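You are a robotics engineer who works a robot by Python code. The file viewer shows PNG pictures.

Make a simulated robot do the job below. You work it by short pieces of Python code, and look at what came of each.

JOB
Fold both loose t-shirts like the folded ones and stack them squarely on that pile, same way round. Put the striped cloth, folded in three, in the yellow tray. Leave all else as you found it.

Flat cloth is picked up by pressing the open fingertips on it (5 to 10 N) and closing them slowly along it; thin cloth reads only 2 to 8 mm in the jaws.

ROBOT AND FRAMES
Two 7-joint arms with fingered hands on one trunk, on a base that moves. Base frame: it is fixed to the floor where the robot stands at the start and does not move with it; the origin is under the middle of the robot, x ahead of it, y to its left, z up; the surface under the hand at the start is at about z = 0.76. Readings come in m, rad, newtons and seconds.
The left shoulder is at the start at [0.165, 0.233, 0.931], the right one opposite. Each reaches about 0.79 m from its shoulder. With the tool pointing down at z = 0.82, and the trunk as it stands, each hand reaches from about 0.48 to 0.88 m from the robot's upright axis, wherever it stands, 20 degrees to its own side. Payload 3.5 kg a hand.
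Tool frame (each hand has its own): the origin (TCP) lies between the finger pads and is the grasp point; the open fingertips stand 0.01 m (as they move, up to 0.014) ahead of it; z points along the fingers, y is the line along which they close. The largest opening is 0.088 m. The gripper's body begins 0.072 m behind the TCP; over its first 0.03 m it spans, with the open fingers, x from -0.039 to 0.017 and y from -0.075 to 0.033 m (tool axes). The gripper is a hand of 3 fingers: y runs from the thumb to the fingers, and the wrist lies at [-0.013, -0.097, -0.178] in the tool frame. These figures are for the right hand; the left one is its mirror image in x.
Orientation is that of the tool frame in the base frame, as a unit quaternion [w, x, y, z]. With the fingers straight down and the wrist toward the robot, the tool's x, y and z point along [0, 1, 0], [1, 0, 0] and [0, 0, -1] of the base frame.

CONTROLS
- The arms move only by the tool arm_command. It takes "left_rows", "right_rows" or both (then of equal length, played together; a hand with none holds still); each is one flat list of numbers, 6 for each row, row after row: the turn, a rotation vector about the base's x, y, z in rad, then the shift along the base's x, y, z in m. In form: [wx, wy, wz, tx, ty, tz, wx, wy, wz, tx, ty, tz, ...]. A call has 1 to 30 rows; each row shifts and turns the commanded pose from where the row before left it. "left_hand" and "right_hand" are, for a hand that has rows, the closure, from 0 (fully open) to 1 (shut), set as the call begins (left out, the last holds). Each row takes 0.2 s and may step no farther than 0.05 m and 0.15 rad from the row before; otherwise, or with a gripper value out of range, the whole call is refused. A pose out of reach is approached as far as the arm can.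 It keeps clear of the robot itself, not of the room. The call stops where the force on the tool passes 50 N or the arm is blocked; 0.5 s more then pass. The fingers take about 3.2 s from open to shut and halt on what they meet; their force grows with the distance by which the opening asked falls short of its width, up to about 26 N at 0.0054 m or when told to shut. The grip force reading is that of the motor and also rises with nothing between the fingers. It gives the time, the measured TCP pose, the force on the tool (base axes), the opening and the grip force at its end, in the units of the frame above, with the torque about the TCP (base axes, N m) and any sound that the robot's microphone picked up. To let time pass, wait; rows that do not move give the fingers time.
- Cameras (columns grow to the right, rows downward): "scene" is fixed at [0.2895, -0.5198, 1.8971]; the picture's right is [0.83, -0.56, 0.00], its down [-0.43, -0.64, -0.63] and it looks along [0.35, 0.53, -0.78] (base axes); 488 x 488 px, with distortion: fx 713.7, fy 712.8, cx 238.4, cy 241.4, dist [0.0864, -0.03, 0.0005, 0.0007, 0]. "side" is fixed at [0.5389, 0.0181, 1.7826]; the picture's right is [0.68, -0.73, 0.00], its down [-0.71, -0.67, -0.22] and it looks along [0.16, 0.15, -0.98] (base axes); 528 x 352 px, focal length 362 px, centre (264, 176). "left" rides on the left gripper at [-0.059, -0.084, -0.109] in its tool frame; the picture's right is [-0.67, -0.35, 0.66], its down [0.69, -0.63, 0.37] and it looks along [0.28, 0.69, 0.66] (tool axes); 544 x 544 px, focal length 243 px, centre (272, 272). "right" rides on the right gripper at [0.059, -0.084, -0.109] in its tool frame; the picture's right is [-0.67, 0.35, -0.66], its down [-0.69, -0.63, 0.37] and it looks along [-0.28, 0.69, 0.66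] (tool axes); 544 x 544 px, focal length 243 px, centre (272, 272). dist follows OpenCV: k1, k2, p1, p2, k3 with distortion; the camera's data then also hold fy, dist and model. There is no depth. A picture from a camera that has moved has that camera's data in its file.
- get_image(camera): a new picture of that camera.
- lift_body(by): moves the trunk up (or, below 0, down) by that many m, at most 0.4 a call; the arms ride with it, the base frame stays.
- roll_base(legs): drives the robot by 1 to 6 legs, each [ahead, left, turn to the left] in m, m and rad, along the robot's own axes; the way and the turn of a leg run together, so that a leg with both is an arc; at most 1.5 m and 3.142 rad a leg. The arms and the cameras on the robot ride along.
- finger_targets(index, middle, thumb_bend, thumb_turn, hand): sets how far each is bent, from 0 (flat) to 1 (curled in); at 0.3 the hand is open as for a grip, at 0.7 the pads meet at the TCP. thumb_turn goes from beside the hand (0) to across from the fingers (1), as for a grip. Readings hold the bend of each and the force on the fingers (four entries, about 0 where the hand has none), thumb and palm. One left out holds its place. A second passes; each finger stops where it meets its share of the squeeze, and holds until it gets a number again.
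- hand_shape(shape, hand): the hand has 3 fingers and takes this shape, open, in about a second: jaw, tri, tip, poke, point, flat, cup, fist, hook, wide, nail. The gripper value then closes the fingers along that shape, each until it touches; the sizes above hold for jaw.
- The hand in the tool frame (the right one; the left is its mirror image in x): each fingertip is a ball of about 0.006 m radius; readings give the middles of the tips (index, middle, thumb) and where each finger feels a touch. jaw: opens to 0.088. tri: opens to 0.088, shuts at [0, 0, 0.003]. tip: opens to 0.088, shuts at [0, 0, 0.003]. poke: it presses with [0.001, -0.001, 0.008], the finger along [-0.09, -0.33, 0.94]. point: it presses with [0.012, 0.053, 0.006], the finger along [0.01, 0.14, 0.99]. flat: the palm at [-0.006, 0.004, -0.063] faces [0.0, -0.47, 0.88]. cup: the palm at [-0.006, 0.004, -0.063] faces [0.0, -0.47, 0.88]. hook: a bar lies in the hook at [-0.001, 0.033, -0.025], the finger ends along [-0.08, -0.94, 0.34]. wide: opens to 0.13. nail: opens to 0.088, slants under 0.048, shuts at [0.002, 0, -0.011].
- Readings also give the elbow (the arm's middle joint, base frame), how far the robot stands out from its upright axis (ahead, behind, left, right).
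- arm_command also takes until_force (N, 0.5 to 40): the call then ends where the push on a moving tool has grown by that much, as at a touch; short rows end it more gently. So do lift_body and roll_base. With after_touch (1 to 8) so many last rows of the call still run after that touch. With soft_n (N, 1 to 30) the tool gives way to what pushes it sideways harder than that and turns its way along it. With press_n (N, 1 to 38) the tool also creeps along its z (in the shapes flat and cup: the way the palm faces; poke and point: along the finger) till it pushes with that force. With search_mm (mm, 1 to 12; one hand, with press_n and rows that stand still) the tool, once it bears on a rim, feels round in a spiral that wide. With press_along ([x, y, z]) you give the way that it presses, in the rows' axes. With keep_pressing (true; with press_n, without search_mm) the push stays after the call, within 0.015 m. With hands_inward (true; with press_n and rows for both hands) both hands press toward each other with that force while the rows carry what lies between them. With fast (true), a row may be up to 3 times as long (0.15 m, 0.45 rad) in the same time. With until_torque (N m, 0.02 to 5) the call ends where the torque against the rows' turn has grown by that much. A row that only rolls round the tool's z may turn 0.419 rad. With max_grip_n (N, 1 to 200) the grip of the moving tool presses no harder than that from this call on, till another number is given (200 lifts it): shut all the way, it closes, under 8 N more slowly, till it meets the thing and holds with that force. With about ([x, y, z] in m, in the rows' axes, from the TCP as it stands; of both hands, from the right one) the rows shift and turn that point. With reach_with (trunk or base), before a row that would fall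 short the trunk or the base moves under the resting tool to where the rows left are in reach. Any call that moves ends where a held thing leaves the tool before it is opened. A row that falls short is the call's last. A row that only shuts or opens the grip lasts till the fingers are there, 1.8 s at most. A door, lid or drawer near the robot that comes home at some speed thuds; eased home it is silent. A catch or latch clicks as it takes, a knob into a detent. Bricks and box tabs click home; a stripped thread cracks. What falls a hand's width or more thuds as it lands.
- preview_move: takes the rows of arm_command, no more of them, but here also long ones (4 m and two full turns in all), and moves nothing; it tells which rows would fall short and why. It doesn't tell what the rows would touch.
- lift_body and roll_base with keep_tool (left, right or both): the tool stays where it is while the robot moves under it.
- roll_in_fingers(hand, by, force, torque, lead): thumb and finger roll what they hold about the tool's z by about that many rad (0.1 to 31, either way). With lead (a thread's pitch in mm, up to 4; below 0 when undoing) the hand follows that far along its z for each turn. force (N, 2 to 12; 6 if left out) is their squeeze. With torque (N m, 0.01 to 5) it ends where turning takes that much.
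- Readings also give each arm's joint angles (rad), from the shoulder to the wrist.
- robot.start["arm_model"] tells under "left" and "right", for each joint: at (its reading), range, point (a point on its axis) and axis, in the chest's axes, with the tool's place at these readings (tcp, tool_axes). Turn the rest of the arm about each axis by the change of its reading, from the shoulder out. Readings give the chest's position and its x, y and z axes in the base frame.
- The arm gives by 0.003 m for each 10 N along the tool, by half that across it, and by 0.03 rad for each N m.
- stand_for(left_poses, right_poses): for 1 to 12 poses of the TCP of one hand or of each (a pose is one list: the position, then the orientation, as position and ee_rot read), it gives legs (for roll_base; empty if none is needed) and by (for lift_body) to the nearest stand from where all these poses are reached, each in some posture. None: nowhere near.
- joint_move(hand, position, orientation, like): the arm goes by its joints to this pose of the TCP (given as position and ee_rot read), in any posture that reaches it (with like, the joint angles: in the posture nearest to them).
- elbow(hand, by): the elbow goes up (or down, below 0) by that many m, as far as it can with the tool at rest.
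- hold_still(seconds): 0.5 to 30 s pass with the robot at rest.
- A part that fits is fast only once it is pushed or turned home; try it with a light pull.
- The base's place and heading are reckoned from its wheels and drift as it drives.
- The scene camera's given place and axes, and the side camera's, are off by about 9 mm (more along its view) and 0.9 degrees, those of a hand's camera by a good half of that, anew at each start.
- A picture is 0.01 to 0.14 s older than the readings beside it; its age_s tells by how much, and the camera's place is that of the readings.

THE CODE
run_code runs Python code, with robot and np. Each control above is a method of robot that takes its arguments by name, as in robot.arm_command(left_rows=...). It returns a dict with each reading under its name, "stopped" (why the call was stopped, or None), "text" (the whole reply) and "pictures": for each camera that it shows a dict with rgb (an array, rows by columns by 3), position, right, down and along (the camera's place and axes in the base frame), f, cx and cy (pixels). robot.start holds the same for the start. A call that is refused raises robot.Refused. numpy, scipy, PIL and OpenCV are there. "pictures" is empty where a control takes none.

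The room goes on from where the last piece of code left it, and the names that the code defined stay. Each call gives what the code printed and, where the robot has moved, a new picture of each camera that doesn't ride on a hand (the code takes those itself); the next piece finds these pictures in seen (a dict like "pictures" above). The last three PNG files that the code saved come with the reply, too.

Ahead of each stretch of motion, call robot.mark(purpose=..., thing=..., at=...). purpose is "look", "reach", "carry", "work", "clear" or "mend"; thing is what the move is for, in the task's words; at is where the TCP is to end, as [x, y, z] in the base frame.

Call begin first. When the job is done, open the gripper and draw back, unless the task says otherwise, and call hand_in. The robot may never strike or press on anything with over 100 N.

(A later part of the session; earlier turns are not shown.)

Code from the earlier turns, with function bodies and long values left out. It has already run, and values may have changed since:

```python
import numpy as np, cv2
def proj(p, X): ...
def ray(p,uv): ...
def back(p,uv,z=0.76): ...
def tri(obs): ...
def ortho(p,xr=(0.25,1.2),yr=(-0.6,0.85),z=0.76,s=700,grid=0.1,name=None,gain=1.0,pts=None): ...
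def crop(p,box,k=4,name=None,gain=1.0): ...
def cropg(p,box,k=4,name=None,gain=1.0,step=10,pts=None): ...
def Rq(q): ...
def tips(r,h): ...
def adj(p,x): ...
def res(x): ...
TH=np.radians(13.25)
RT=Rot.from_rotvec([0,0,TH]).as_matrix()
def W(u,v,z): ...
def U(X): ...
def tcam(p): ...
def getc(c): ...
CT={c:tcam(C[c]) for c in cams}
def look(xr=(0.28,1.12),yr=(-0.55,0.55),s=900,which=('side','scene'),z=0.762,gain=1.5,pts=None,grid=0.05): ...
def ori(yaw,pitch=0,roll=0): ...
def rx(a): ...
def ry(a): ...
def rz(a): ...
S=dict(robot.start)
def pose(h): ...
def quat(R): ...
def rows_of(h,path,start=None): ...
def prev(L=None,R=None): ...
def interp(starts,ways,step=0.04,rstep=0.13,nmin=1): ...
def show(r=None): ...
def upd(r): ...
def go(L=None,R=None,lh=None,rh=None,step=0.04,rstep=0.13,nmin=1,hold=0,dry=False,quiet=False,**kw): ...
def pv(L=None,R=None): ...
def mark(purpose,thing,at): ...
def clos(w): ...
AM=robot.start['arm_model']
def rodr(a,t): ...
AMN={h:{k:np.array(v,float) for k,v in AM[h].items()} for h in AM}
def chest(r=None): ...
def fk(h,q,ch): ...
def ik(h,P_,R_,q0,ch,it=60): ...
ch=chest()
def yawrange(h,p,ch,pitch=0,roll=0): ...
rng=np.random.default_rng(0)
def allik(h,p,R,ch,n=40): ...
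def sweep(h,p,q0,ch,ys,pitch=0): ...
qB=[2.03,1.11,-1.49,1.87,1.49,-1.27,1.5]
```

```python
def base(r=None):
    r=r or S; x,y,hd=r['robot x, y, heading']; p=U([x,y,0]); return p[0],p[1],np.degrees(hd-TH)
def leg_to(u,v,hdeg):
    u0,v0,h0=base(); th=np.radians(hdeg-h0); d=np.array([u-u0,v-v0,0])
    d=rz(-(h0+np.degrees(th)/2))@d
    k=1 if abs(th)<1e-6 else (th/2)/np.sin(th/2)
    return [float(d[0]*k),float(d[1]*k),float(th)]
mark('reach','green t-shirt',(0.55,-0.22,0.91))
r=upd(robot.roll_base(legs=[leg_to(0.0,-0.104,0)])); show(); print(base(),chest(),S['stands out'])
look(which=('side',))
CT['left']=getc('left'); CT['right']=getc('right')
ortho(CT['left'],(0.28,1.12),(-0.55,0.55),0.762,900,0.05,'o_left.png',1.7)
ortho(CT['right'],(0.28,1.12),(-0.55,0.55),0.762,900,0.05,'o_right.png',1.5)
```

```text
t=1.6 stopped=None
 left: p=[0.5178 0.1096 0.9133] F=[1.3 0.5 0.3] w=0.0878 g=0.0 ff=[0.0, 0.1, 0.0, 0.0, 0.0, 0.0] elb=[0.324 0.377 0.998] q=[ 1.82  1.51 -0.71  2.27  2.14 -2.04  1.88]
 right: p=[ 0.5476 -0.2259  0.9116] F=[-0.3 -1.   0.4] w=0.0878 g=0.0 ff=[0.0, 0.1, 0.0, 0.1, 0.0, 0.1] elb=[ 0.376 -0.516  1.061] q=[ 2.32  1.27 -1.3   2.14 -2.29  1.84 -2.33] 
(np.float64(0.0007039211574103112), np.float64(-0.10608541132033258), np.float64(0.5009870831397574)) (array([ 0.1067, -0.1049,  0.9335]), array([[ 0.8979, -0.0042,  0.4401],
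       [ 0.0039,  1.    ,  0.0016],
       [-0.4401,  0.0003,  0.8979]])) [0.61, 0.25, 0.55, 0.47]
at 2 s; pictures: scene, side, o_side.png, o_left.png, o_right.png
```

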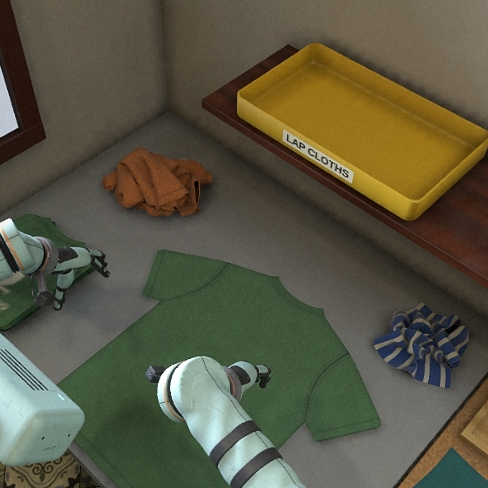

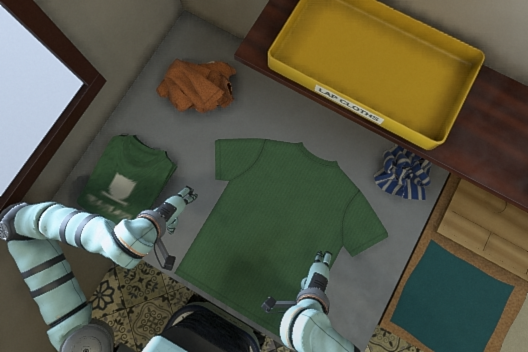

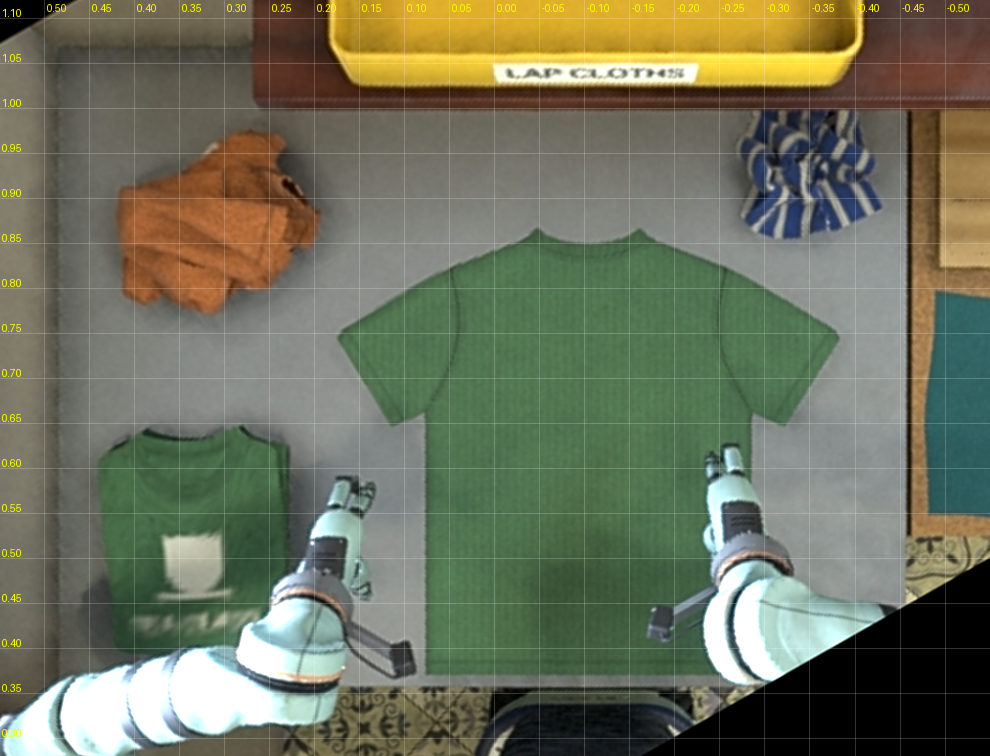

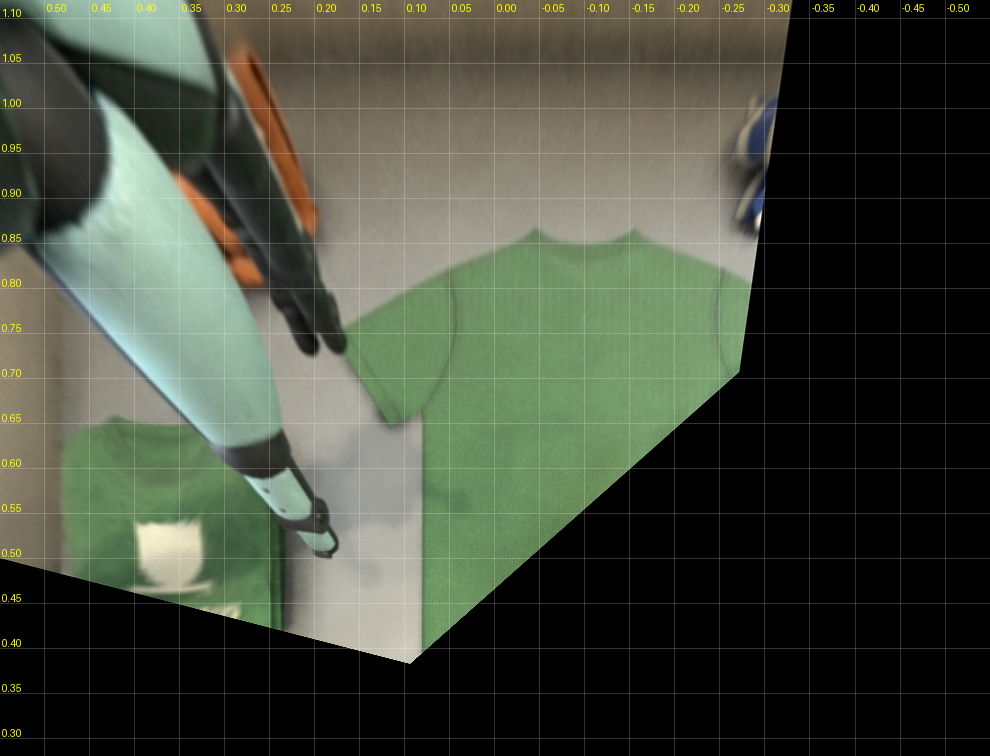

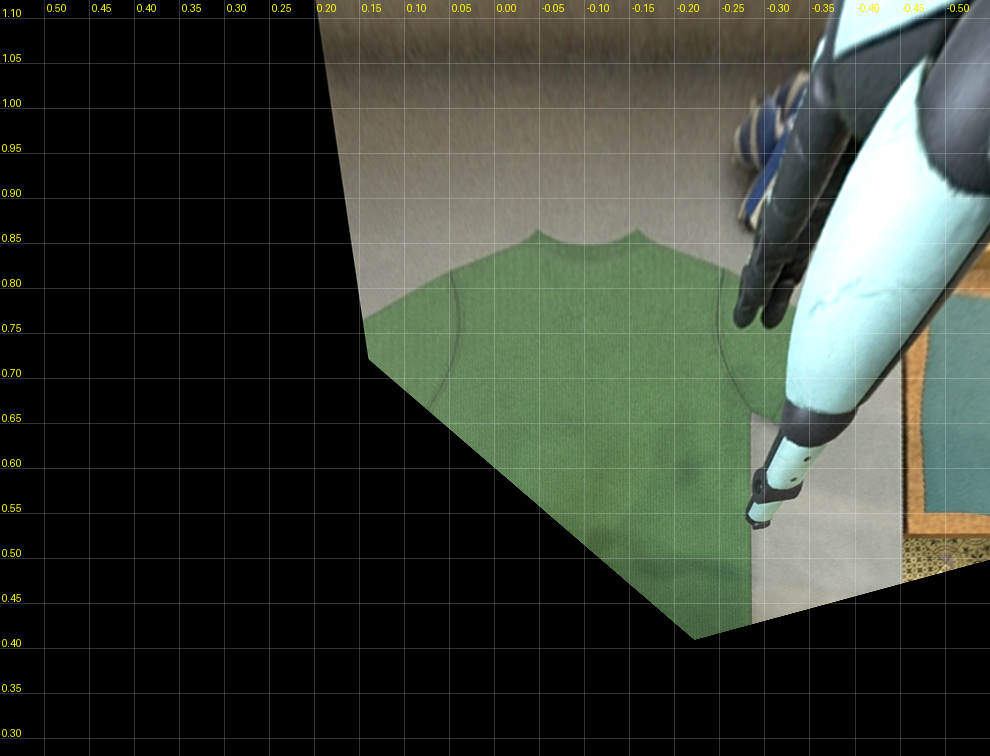

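```python
def chk(h,way,q0=None,ch=None):
    ch=ch or chest(); q=np.array(S[h+'_joint angles'] if q0 is None else q0)
    for p,R in way:
        q,e,pts=ik(h,np.array(p,float),R,q,ch,120); print('  ',h,np.round(p,3),np.round(q,2),'e',round(e,3),'elb',np.round(pts[3],2),'wr',np.round(pts[5],2))
    return q
for rl in (-20,-35,-50):
    chk('right',[((0.73,-0.35,0.83),rx(15)@ori(0)),((0.73,-0.35,0.77),rx(15)@ori(0)),((0.73,-0.2,0.89),rx(rl/2)@ori(0)),((0.73,-0.05,0.785),rx(rl)@ori(0))],qB)
for yl,pt in ((-80,30),(-90,30),(-90,15),(-70,15)):
    pv(L=[((0.39,-0.27,0.83),ori(yl)),((0.39,-0.27,0.77),ori(yl)),((0.39,-0.2,0.84),ori(yl,pt/2)),((0.39,-0.13,0.785),ori(yl,pt))])
```

```text
right [ 0.73 -0.35  0.83] [ 1.97  1.32 -1.38  1.46  1.84 -1.07  1.04] e 0.0 elb [ 0.38 -0.54  0.99] wr [ 0.63 -0.41  1.  ]
   right [ 0.73 -0.35  0.77] [ 1.86  1.3  -1.41  1.48  1.72 -0.93  1.05] e 0.0 elb [ 0.38 -0.55  0.97] wr [ 0.63 -0.41  0.94]
   right [ 0.73 -0.2   0.89] [ 2.31  0.81 -1.53  1.26  1.8  -1.63  1.42] e 0.0 elb [ 0.44 -0.4   1.04] wr [ 0.63 -0.18  1.07]
   right [ 0.73  -0.05   0.785] [ 2.23  0.16 -1.62  0.65  1.7  -1.63  1.42] e 0.0 elb [ 0.44 -0.22  0.97] wr [ 0.63 -0.    0.96]
   right [ 0.73 -0.35  0.83] [ 1.97  1.32 -1.38  1.46  1.84 -1.07  1.04] e 0.0 elb [ 0.38 -0.54  0.99] wr [ 0.63 -0.41  1.  ]
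   right [ 0.73 -0.35  0.77] [ 1.86  1.3  -1.41  1.48  1.72 -0.93  1.05] e 0.0 elb [ 0.38 -0.55  0.97] wr [ 0.63 -0.41  0.94]
   right [ 0.73 -0.2   0.89] [ 2.33  0.75 -1.56  1.22  1.8  -1.72  1.42] e 0.0 elb [ 0.45 -0.38  1.05] wr [ 0.63 -0.16  1.06]
   right [ 0.73  -0.05   0.785] [ 2.21 -0.13 -1.68  0.2   1.66 -1.7   1.16] e 0.009 elb [ 0.4  -0.15  0.94] wr [0.63 0.03 0.94]
   right [ 0.73 -0.35  0.83] [ 1.97  1.32 -1.38  1.46  1.84 -1.07  1.04] e 0.0 elb [ 0.38 -0.54  0.99] wr [ 0.63 -0.41  1.  ]
   right [ 0.73 -0.35  0.77] [ 1.86  1.3  -1.41  1.48  1.72 -0.93  1.05] e 0.0 elb [ 0.38 -0.55  0.97] wr [ 0.63 -0.41  0.94]
   right [ 0.73 -0.2   0.89] [ 2.35  0.68 -1.6   1.17  1.79 -1.81  1.41] e 0.0 elb [ 0.45 -0.36  1.05] wr [ 0.63 -0.14  1.06]
   right [ 0.73  -0.05   0.785] [ 2.18 -0.18 -1.7   0.21  1.54 -1.83  1.15] e 0.029 elb [ 0.39 -0.13  0.92] wr [0.61 0.05 0.91]
every row is in reach
left hand would fall short: row 1, 2 (row 1: the arm would meet the other arm; short by 0.029 m and 0.122 rad; another posture of the arm reaches the last pose; with reach_with the robot looks for a place from which the rows are in reach)
left hand would fall short: row 1, 2 (row 1: the arm would meet the other arm; short by 0.029 m and 0.122 rad; another posture of the arm reaches the last pose; with reach_with the robot looks for a place from which the rows are in reach)
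every row is in reach
at 2 s; pictures: scene, side
```

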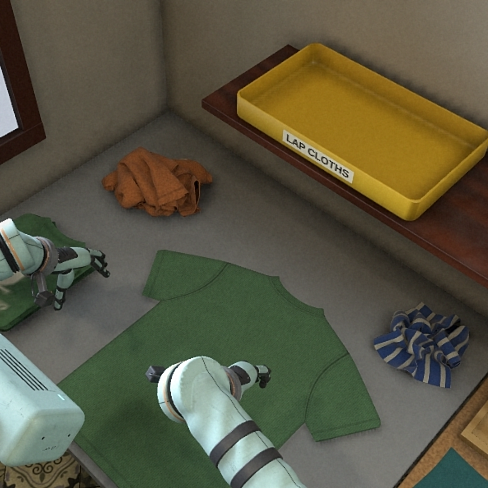

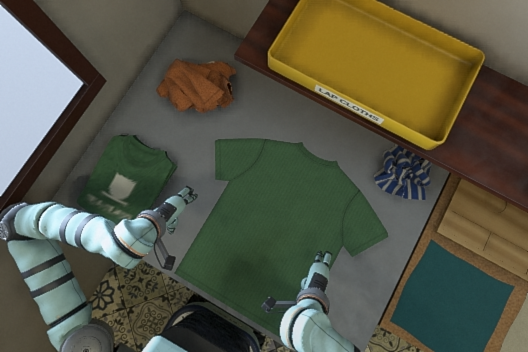

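```python
mark('reach','green t-shirt',(0.73,-0.35,0.86))
r=upd(robot.joint_move(hand='right',position=[float(x) for x in W(0.72,-0.35,0.87)],orientation=[float(x) for x in quat(ori(0))],like=[1.97,1.25,-1.38,1.5,1.8,-1.2,1.2])); show(); print(chest()[0])
for yl,pt,rl in ((-80,30,-20),(-80,20,-10),(-90,20,-20)):
    pv(L=[((0.39,-0.27,0.83),ori(yl)),((0.39,-0.27,0.77),ori(yl)),((0.39,-0.2,0.84),ori(yl,pt/2)),((0.39,-0.13,0.785),ori(yl,pt))],
       R=[((0.73,-0.35,0.83),ori(0)),((0.73,-0.35,0.77),ori(0)),((0.73,-0.2,0.89),rx(rl/2)@ori(0)),((0.73,-0.05,0.785),rx(rl)@ori(0))])
```

```text
t=6.3 stopped=None
 left: p=[0.5177 0.11   0.9134] F=[ 0.8 -0.1  0.6] w=0.0878 g=0.1 ff=[0.0, 0.0, 0.0, 0.0, 0.0, 0.0] elb=[0.323 0.377 0.999] q=[ 1.82  1.51 -0.71  2.27  2.14 -2.04  1.88]
 right: p=[ 0.7205 -0.3499  0.8705] F=[-0.8  0.2  0.3] w=0.0880 g=0.0 ff=[0.1, 0.0, 0.0, 0.0, 0.1, 0.1] elb=[ 0.386 -0.529  1.016] q=[ 2.1   1.28 -1.38  1.51  1.78 -1.4   1.18] 
[ 0.1069 -0.1046  0.9334]
every row is in reach
every row is in reach
every row is in reach
at 6 s; pictures: scene, side
```

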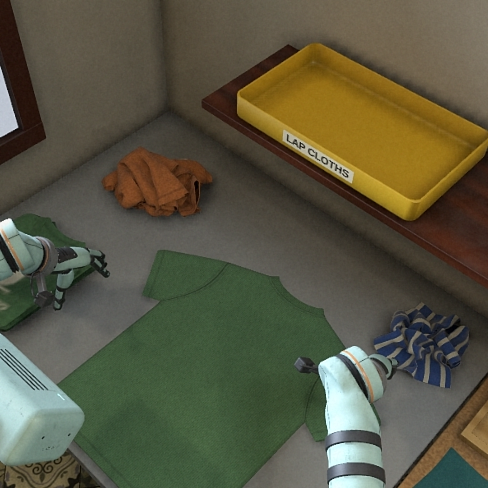

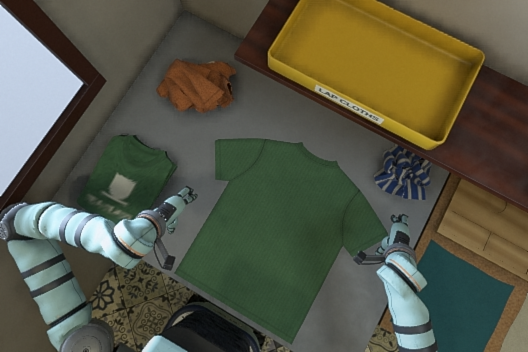

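```python
mark('reach','green t-shirt',(0.392,-0.26,0.775))
go(L=[((0.42,-0.21,0.85),ori(-70)),((0.392,-0.258,0.787),ori(-85))],R=[((0.73,-0.35,0.82),ori(0)),((0.73,-0.35,0.787),ori(0))],lh=clos(0.045),rh=clos(0.045))
def tipsT(h): return U(tips(S,h))
print(tipsT('left'),tipsT('right'),S['left_fingertips'])
def hands(which=('left','right'),box=(130,130,450,450),k=3,gain=1.4):
    for c in which:
        CT[c]=getc(c); crop(CT[c],box,k,f'h_{c}.png',gain)
hands(box=(0,0,544,544),k=2)
CT['side']=getc('side'); ortho(CT['side'],(0.3,0.7),(0.15,0.55),0.79,2000,0.02,'o_pile.png',1.8)
```

```text
t=10.0 stopped=None
 left: p=[ 0.3915 -0.2583  0.788 ] F=[0.8 0.1 0.7] w=0.0442 g=0.0 ff=[0.0, 0.1, 0.1, 0.0, 0.0, 0.0] elb=[0.445 0.083 0.827] q=[ 1.65  0.25 -0.85  1.99  1.67 -1.84  0.94]
 right: p=[ 0.7294 -0.3506  0.7861] F=[-0.6  0.5  0.8] w=0.0444 g=0.0 ff=[0.0, 0.0, 0.0, 0.1, 0.0, 0.0] elb=[ 0.395 -0.53   0.981] q=[ 1.95  1.24 -1.4   1.53  1.6  -1.24  1.2 ] ["left joints allow a turn about the tool's z of: [1.571, -1.396]", "right joints allow a turn about the tool's z of: [1.745, -1.571]"]
[[ 0.3892 -0.287   0.7858]
 [ 0.403  -0.2856  0.7846]
 [ 0.3895 -0.2296  0.7868]] [[ 0.7569 -0.3459  0.7822]
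 [ 0.7575 -0.3596  0.7833]
 [ 0.701  -0.3507  0.7841]] [[-0.005, 0.0283, 0.0022], [0.0089, 0.0282, 0.0034], [0.0007, -0.0288, 0.0012]]
at 10 s; pictures: scene, side, h_left.png, h_right.png, o_pile.png
```

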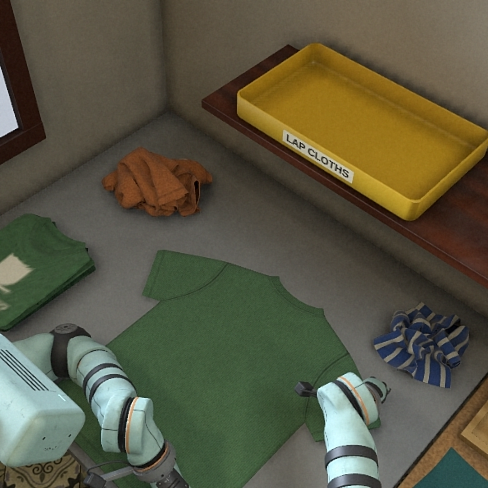

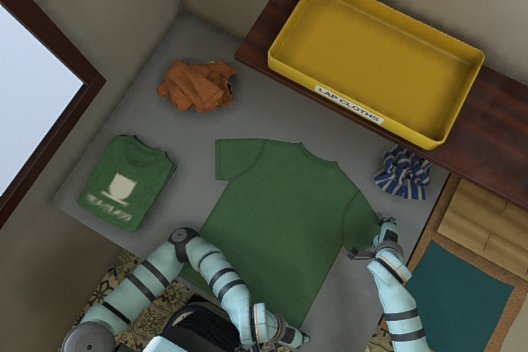

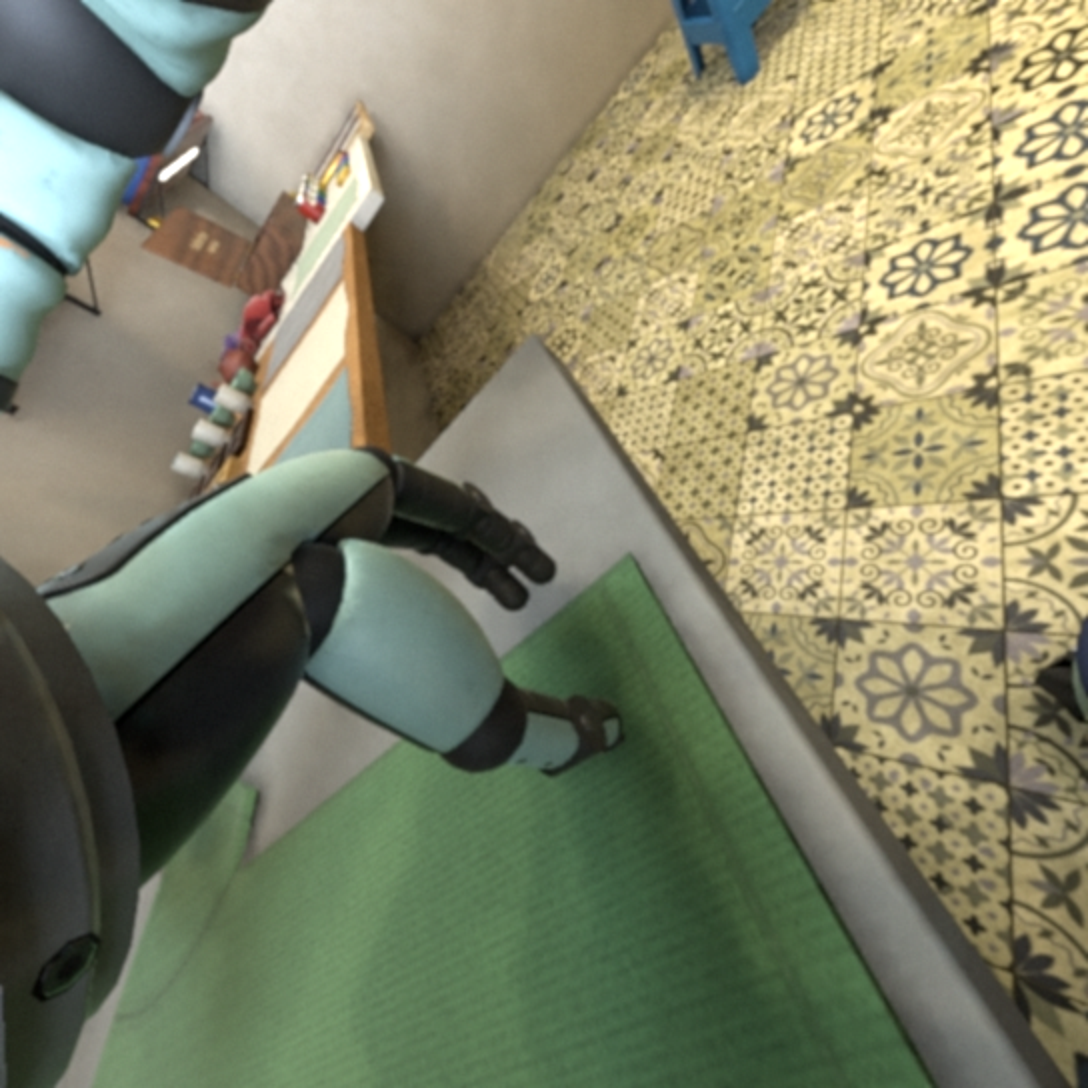

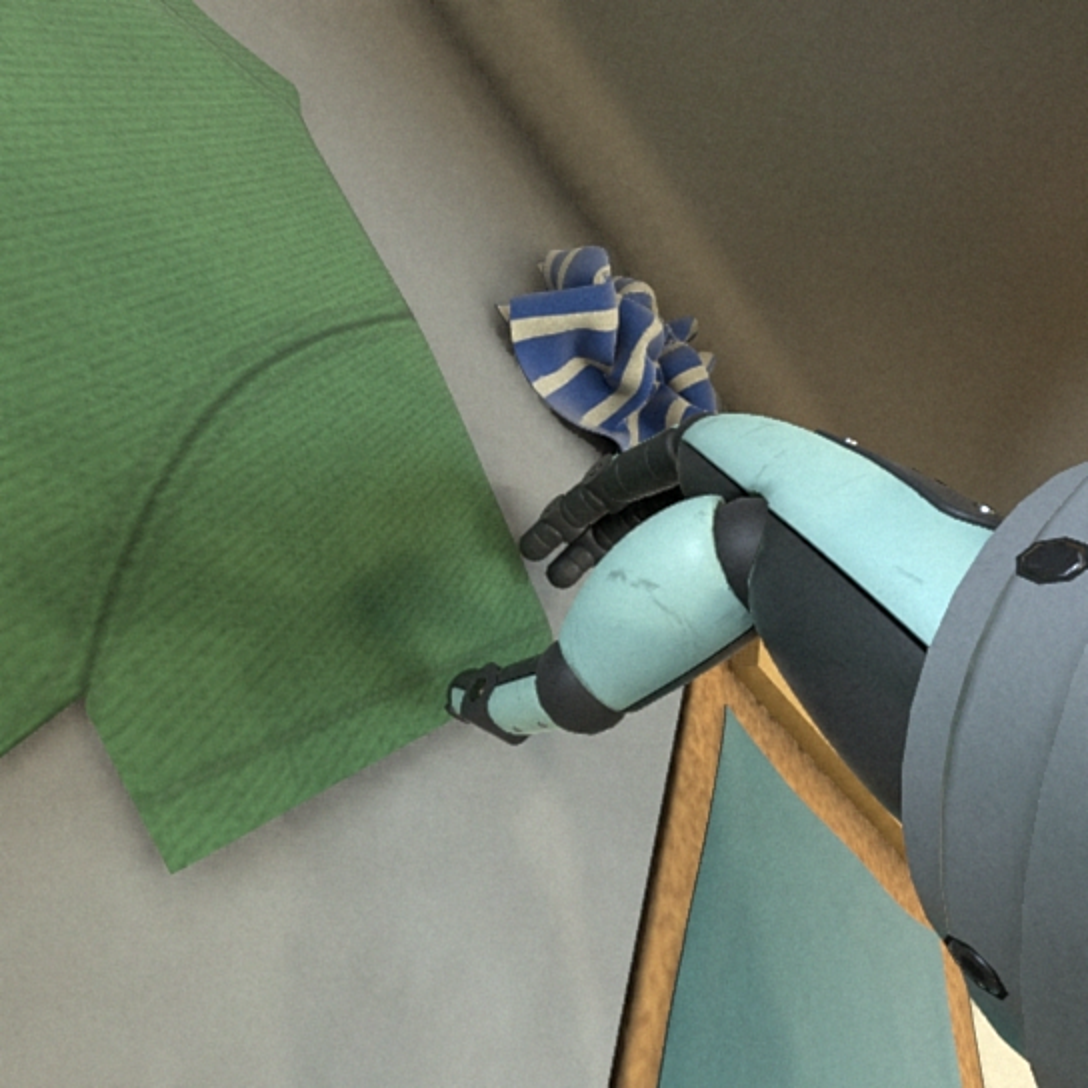

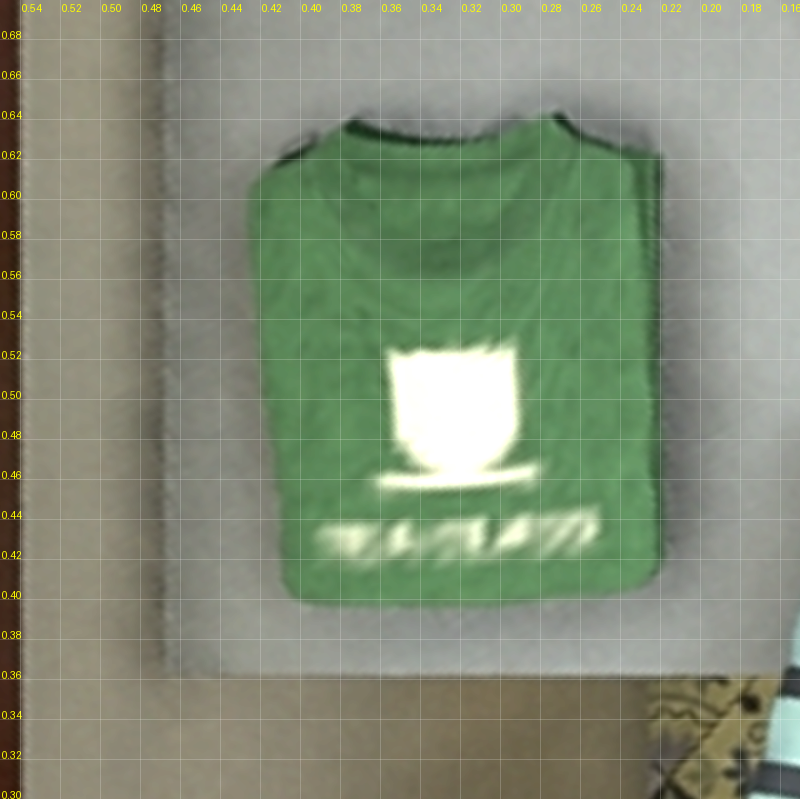

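```python
r=upd(robot.elbow(hand='left',by=0.13)); show()
mark('reach','green t-shirt',(0.392,-0.26,0.77))
def press(hs,n=7,rows=5,**kw):
    k={h+'_rows':[0.0]*6*rows for h in hs}
    r=upd(robot.arm_command(**k,press_n=n,press_along=[0,0,-1],**kw)); show(r); return r
press(['left','right'],7,8)
print(tipsT('left'),tipsT('right'))
```

```text
t=11.2 stopped=None
 left: p=[ 0.3915 -0.2582  0.7888] F=[ 0.7 -0.5 -0.5] w=0.0442 g=0.0 ff=[0.0, 0.1, 0.1, 0.1, 0.0, 0.1] elb=[0.466 0.118 0.958] q=[ 2.05  0.5  -1.24  2.    1.67 -1.21  0.87]
 right: p=[ 0.7295 -0.3505  0.7857] F=[-1.1  0.3  0.8] w=0.0444 g=0.2 ff=[0.0, 0.0, 0.1, 0.0, 0.0, 0.0] elb=[ 0.395 -0.53   0.981] q=[ 1.95  1.24 -1.4   1.53  1.6  -1.24  1.2 ] 
t=13.1 stopped=None
 left: p=[ 0.3917 -0.2583  0.7721] F=[0.8 0.5 1.3] w=0.0442 g=0.0 ff=[0.0, 0.0, 0.0, 0.0, 0.1, 0.0] elb=[0.467 0.118 0.945] q=[ 2.02  0.49 -1.26  2.    1.62 -1.2   0.87]
 right: p=[ 0.7296 -0.3506  0.7725] F=[-0.9  0.1  1.4] w=0.0444 g=0.1 ff=[0.0, 0.0, 0.0, 0.0, 0.0, 0.0] elb=[ 0.395 -0.53   0.975] q=[ 1.92  1.24 -1.4   1.53  1.57 -1.21  1.21] ["left joints allow a turn about the tool's z of: [1.745, -1.396]", "right joints allow a turn about the tool's z of: [1.92, -1.571]"]
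[[ 0.3891 -0.2869  0.77  ]
 [ 0.403  -0.2856  0.7687]
 [ 0.39   -0.2295  0.7709]] [[ 0.7571 -0.3459  0.7686]
 [ 0.7576 -0.3596  0.7697]
 [ 0.7012 -0.3508  0.7705]]
at 13 s; pictures: scene, side
```

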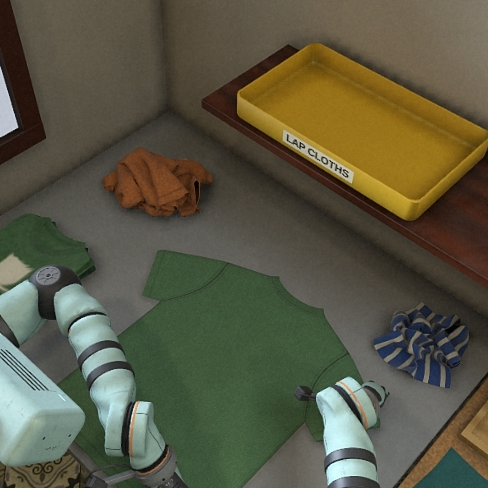

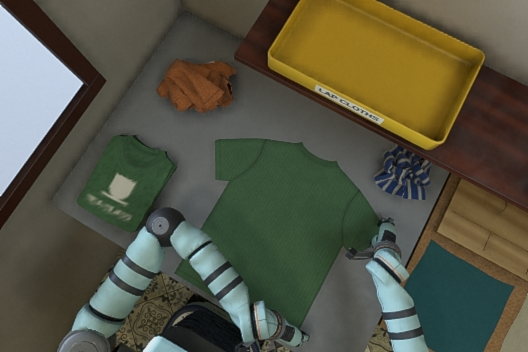

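```python
press(['left','right'],7,6)
print(tipsT('left'),tipsT('right'))
print(S['text'])
```

```text
t=14.8 stopped=None
 left: p=[ 0.3913 -0.2586  0.7711] F=[1.5 1.2 8.5] w=0.0449 g=0.0 ff=[0.0, 0.0, 0.0, 0.0, 0.1, 0.0] elb=[0.466 0.117 0.945] q=[ 2.01  0.49 -1.27  2.    1.62 -1.2   0.86]
 right: p=[ 0.7295 -0.3507  0.7713] F=[-0.7 -0.3  8.4] w=0.0449 g=0.0 ff=[0.1, 0.0, 0.0, 0.0, 0.0, 0.1] elb=[ 0.396 -0.53   0.974] q=[ 1.91  1.23 -1.4   1.53  1.56 -1.2   1.21] ["left joints allow a turn about the tool's z of: [1.745, -1.222]", "right joints allow a turn about the tool's z of: [1.92, -1.571]"]
[[ 0.3886 -0.2872  0.7689]
 [ 0.4032 -0.2865  0.7674]
 [ 0.3886 -0.2297  0.768 ]] [[ 0.7571 -0.346   0.7675]
 [ 0.7576 -0.3597  0.7685]
 [ 0.6997 -0.3509  0.7689]]
time: 14.8
left_position: [0.4401, -0.162, 0.7711]
left_ee_rot: [0.0, 0.988, 0.157, 0.0]
left_force: [1.2, 1.5, 8.5]
left_mean force: [0.95, 0.75, 6.07]
left_ft_torque: [0.01, 0.04, -0.02]
left_width: 0.0449
left_grip_force: 0.0
left_shape: jaw
left_bend: [0.5, 0.5, 0.51, 1.0]
left_finger forces: [0.0, 0.0, 0.0, 0.0, 0.1, 0.0]
left_fingertips: [[-0.005, 0.0283, 0.0022], [0.0096, 0.0288, 0.0037], [-0.0002, -0.029, 0.0031]]
left_joint angles: [2.014, 0.49, -1.267, 1.995, 1.623, -1.197, 0.864]
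left_elbow: [0.427, 0.221, 0.945]
right_position: [0.7905, -0.1742, 0.7713]
right_ee_rot: [0.0, 0.62, 0.784, -0.002]
right_force: [-0.6, -0.4, 8.4]
right_mean force: [-0.67, -0.16, 5.79]
right_ft_torque: [0.01, 0.11, -0.02]
right_width: 0.0449
right_grip_force: 0.0
right_shape: jaw
right_bend: [0.5, 0.5, 0.51, 1.0]
right_finger forces: [0.1, 0.0, 0.0, 0.0, 0.0, 0.1]
right_fingertips: [[0.0047, 0.0276, 0.0037], [-0.009, 0.0281, 0.0027], [-0.0001, -0.0298, 0.0025]]
right_joint angles: [1.913, 1.232, -1.405, 1.527, 1.564, -1.204, 1.208]
right_elbow: [0.507, -0.425, 0.974]
left joints allow a turn about the tool's z of: [1.745, -1.222]
right joints allow a turn about the tool's z of: [1.92, -1.571]
trunk travel left (down, up): [-0.039, 0.415]
robot x, y, heading: [0.0249, -0.1029, 0.24]
stands out: [0.78, 0.25, 0.3, 0.5]
chest position: [0.1265, -0.0783, 0.9345]
chest axes: [[0.8742, 0.2099, -0.4378], [-0.2332, 0.9724, 0.0005], [0.4258, 0.1016, 0.8991]]
at 15 s; pictures: scene, side
```

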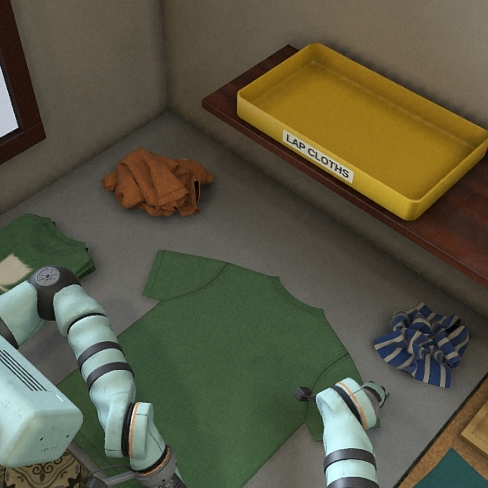

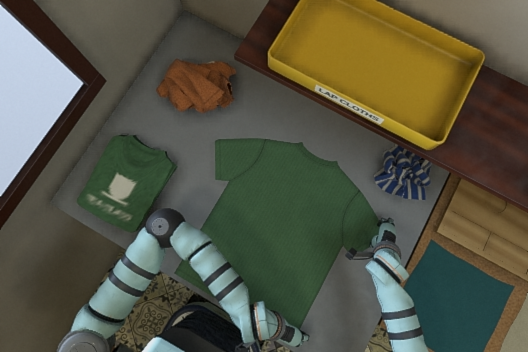

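```python
def pinch(shifts,n=7,rows=8,extra=3,**kw):
    k={}
    for h,d in shifts.items():
        d=RT@np.array([d[0],d[1],0.0])/rows
        k[h+'_rows']=[0,0,0,float(d[0]),float(d[1]),0]*rows+[0.0]*6*extra; k[h+'_hand']=1.0
    r=upd(robot.arm_command(**k,press_n=n,press_along=[0,0,-1],**kw)); show(r); return r
pinch({'left':(0,0.016),'right':(0,0)})
print(tipsT('left'),tipsT('right'))
hands(box=(150,180,450,480),k=3)
```

```text
t=17.3 stopped=None
 left: p=[ 0.3907 -0.2422  0.7715] F=[0.  0.2 7.1] w=0.0000 g=26.2 ff=[0.1, 0.0, 0.1, 0.1, 0.1, 0.0] elb=[0.467 0.134 0.945] q=[ 2.    0.54 -1.26  2.05  1.62 -1.2   0.87]
 right: p=[ 0.7291 -0.3498  0.7721] F=[-0.6  0.5  7.1] w=0.0000 g=25.8 ff=[0.0, 0.1, 0.1, 0.1, 0.0, 0.0] elb=[ 0.396 -0.529  0.974] q=[ 1.92  1.23 -1.4   1.53  1.57 -1.21  1.21] ["left joints allow a turn about the tool's z of: [1.745, -1.396]", "right joints allow a turn about the tool's z of: [1.92, -1.571]"]
[[ 0.385  -0.2435  0.7681]
 [ 0.3996 -0.2413  0.7687]
 [ 0.3913 -0.2336  0.7685]] [[ 0.7283 -0.344   0.7685]
 [ 0.7323 -0.3573  0.7678]
 [ 0.7181 -0.3497  0.769 ]]
at 18 s; pictures: scene, side, h_left.png, h_right.png
```

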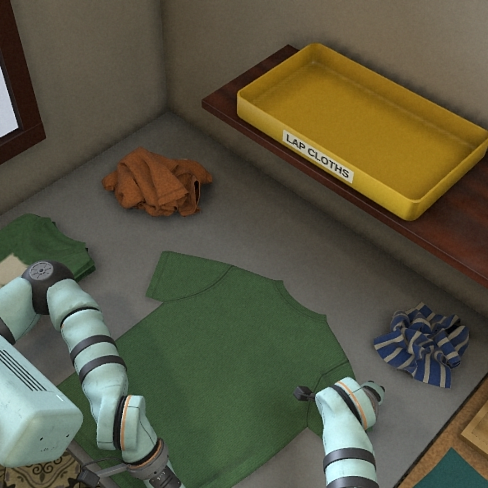

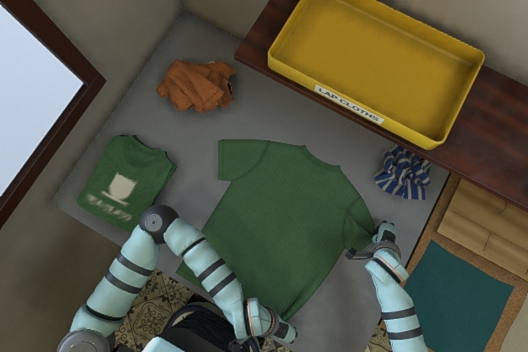

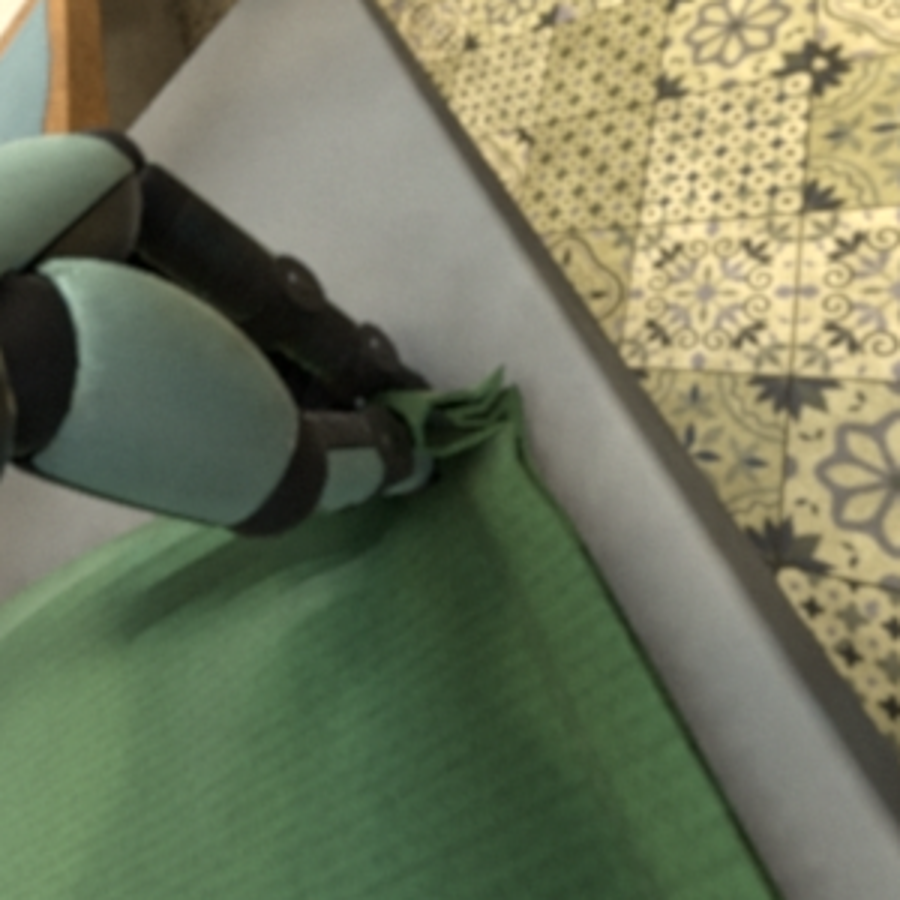

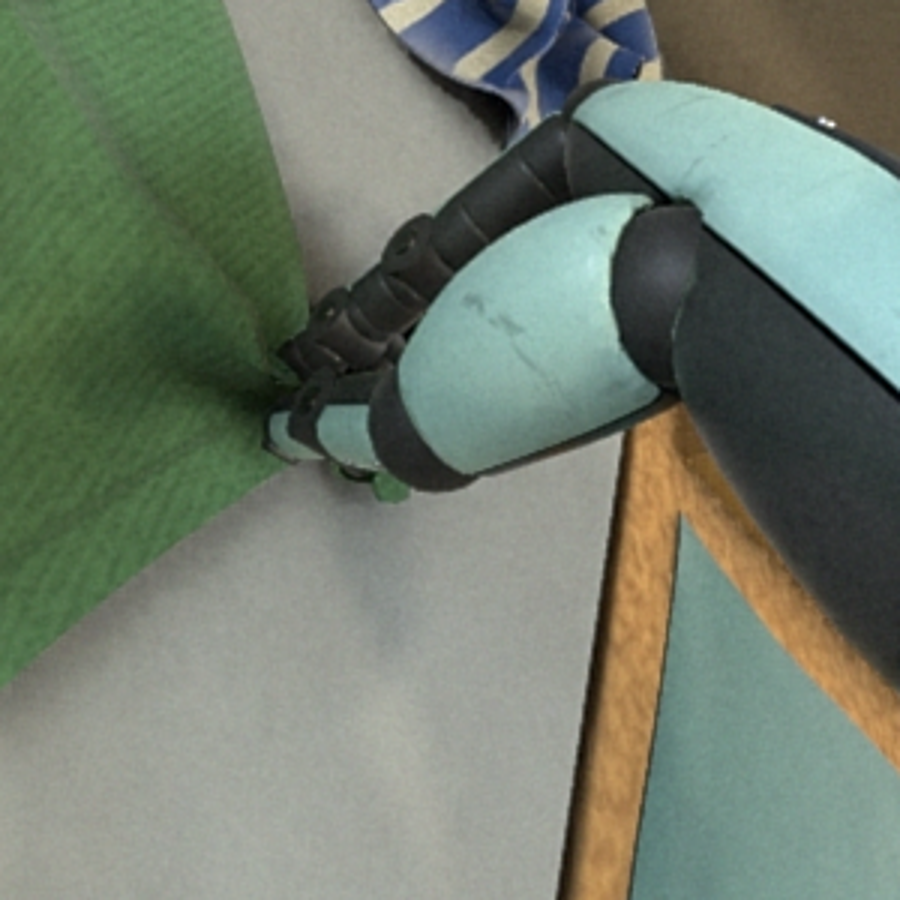

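```python
look(xr=(0.3,0.95),yr=(-0.45,0.25),s=1400)
```

```text
at 18 s; pictures: o_side.png, o_scene.png
```

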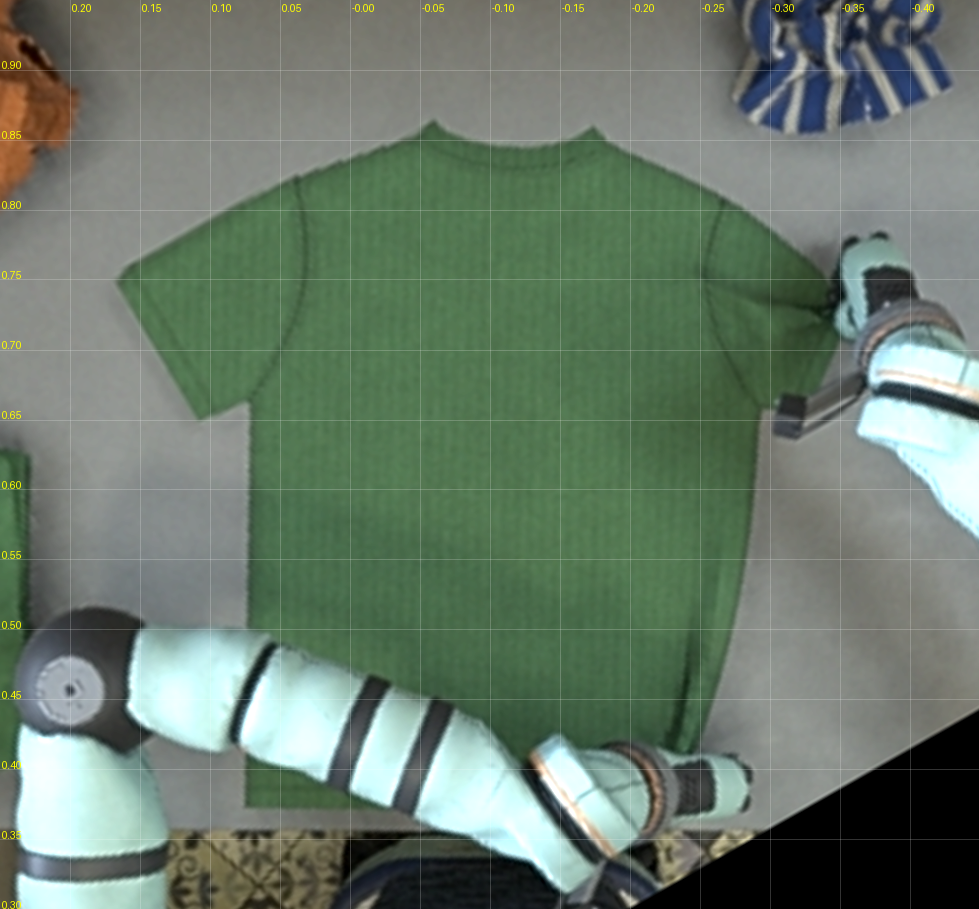

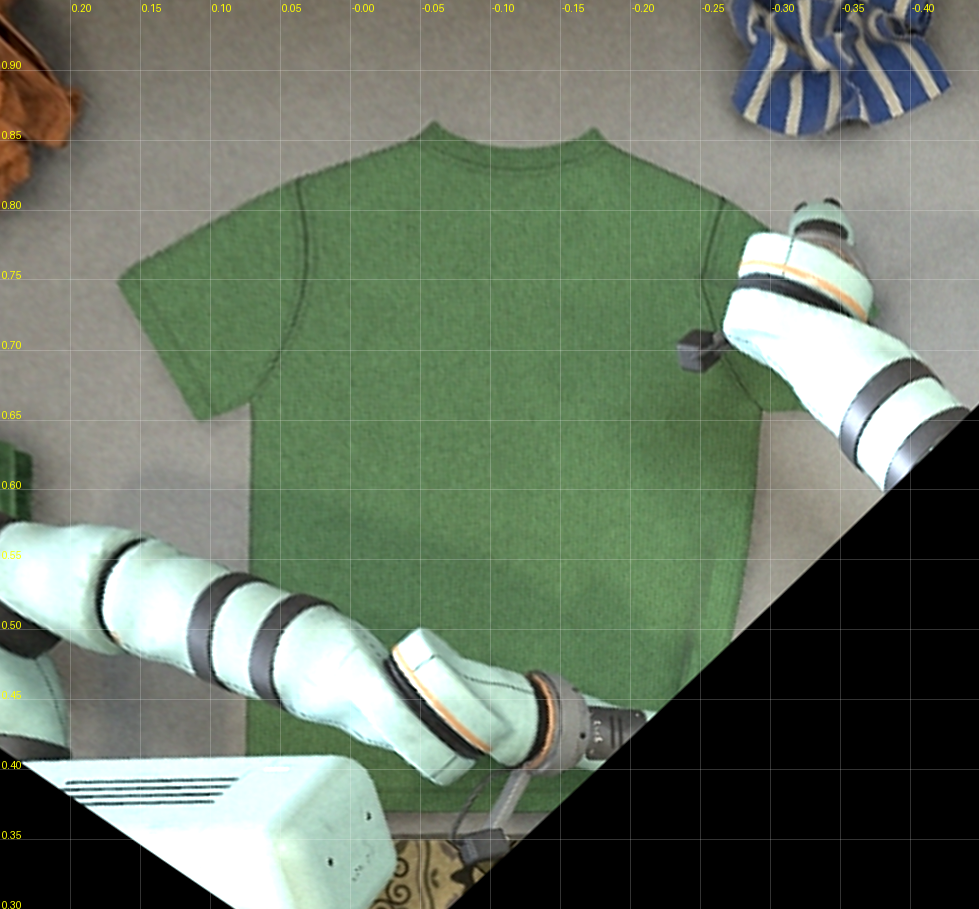

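```python
mark('work','green t-shirt',(0.729,-0.07,0.785))
go(L=[((0.391,-0.232,0.792),ori(-85,5)),((0.391,-0.205,0.808),ori(-85,15))],R=[((0.729,-0.31,0.84),rx(-3)@ori(0)),((0.729,-0.21,0.885),rx(-10)@ori(0))],step=0.025)
hands(box=(100,130,500,530),k=2)
look(xr=(0.3,0.95),yr=(-0.45,0.25),s=1200,which=('side',))
```

```text
t=20.2 stopped=None
 left: p=[ 0.3913 -0.2055  0.8053] F=[-0.7 -0.2 -0.8] w=0.0000 g=25.9 ff=[0.0, 0.0, 0.0, 0.0, 0.0, 0.1] elb=[0.455 0.211 0.917] q=[ 1.83  0.76 -1.12  2.29  1.43 -1.04  0.85]
 right: p=[ 0.7296 -0.2109  0.8823] F=[-0.  -0.1  0.8] w=0.0000 g=25.9 ff=[0.0, 0.0, 0.1, 0.0, 0.0, 0.0] elb=[ 0.443 -0.412  1.033] q=[ 2.24  0.86 -1.44  1.33  1.76 -1.69  1.46] ["left joints allow a turn about the tool's z of: [1.92, -1.396]", "right joints allow a turn about the tool's z of: [1.222, -1.396]"]
at 21 s; pictures: scene, side, h_left.png, h_right.png, o_side.png
```

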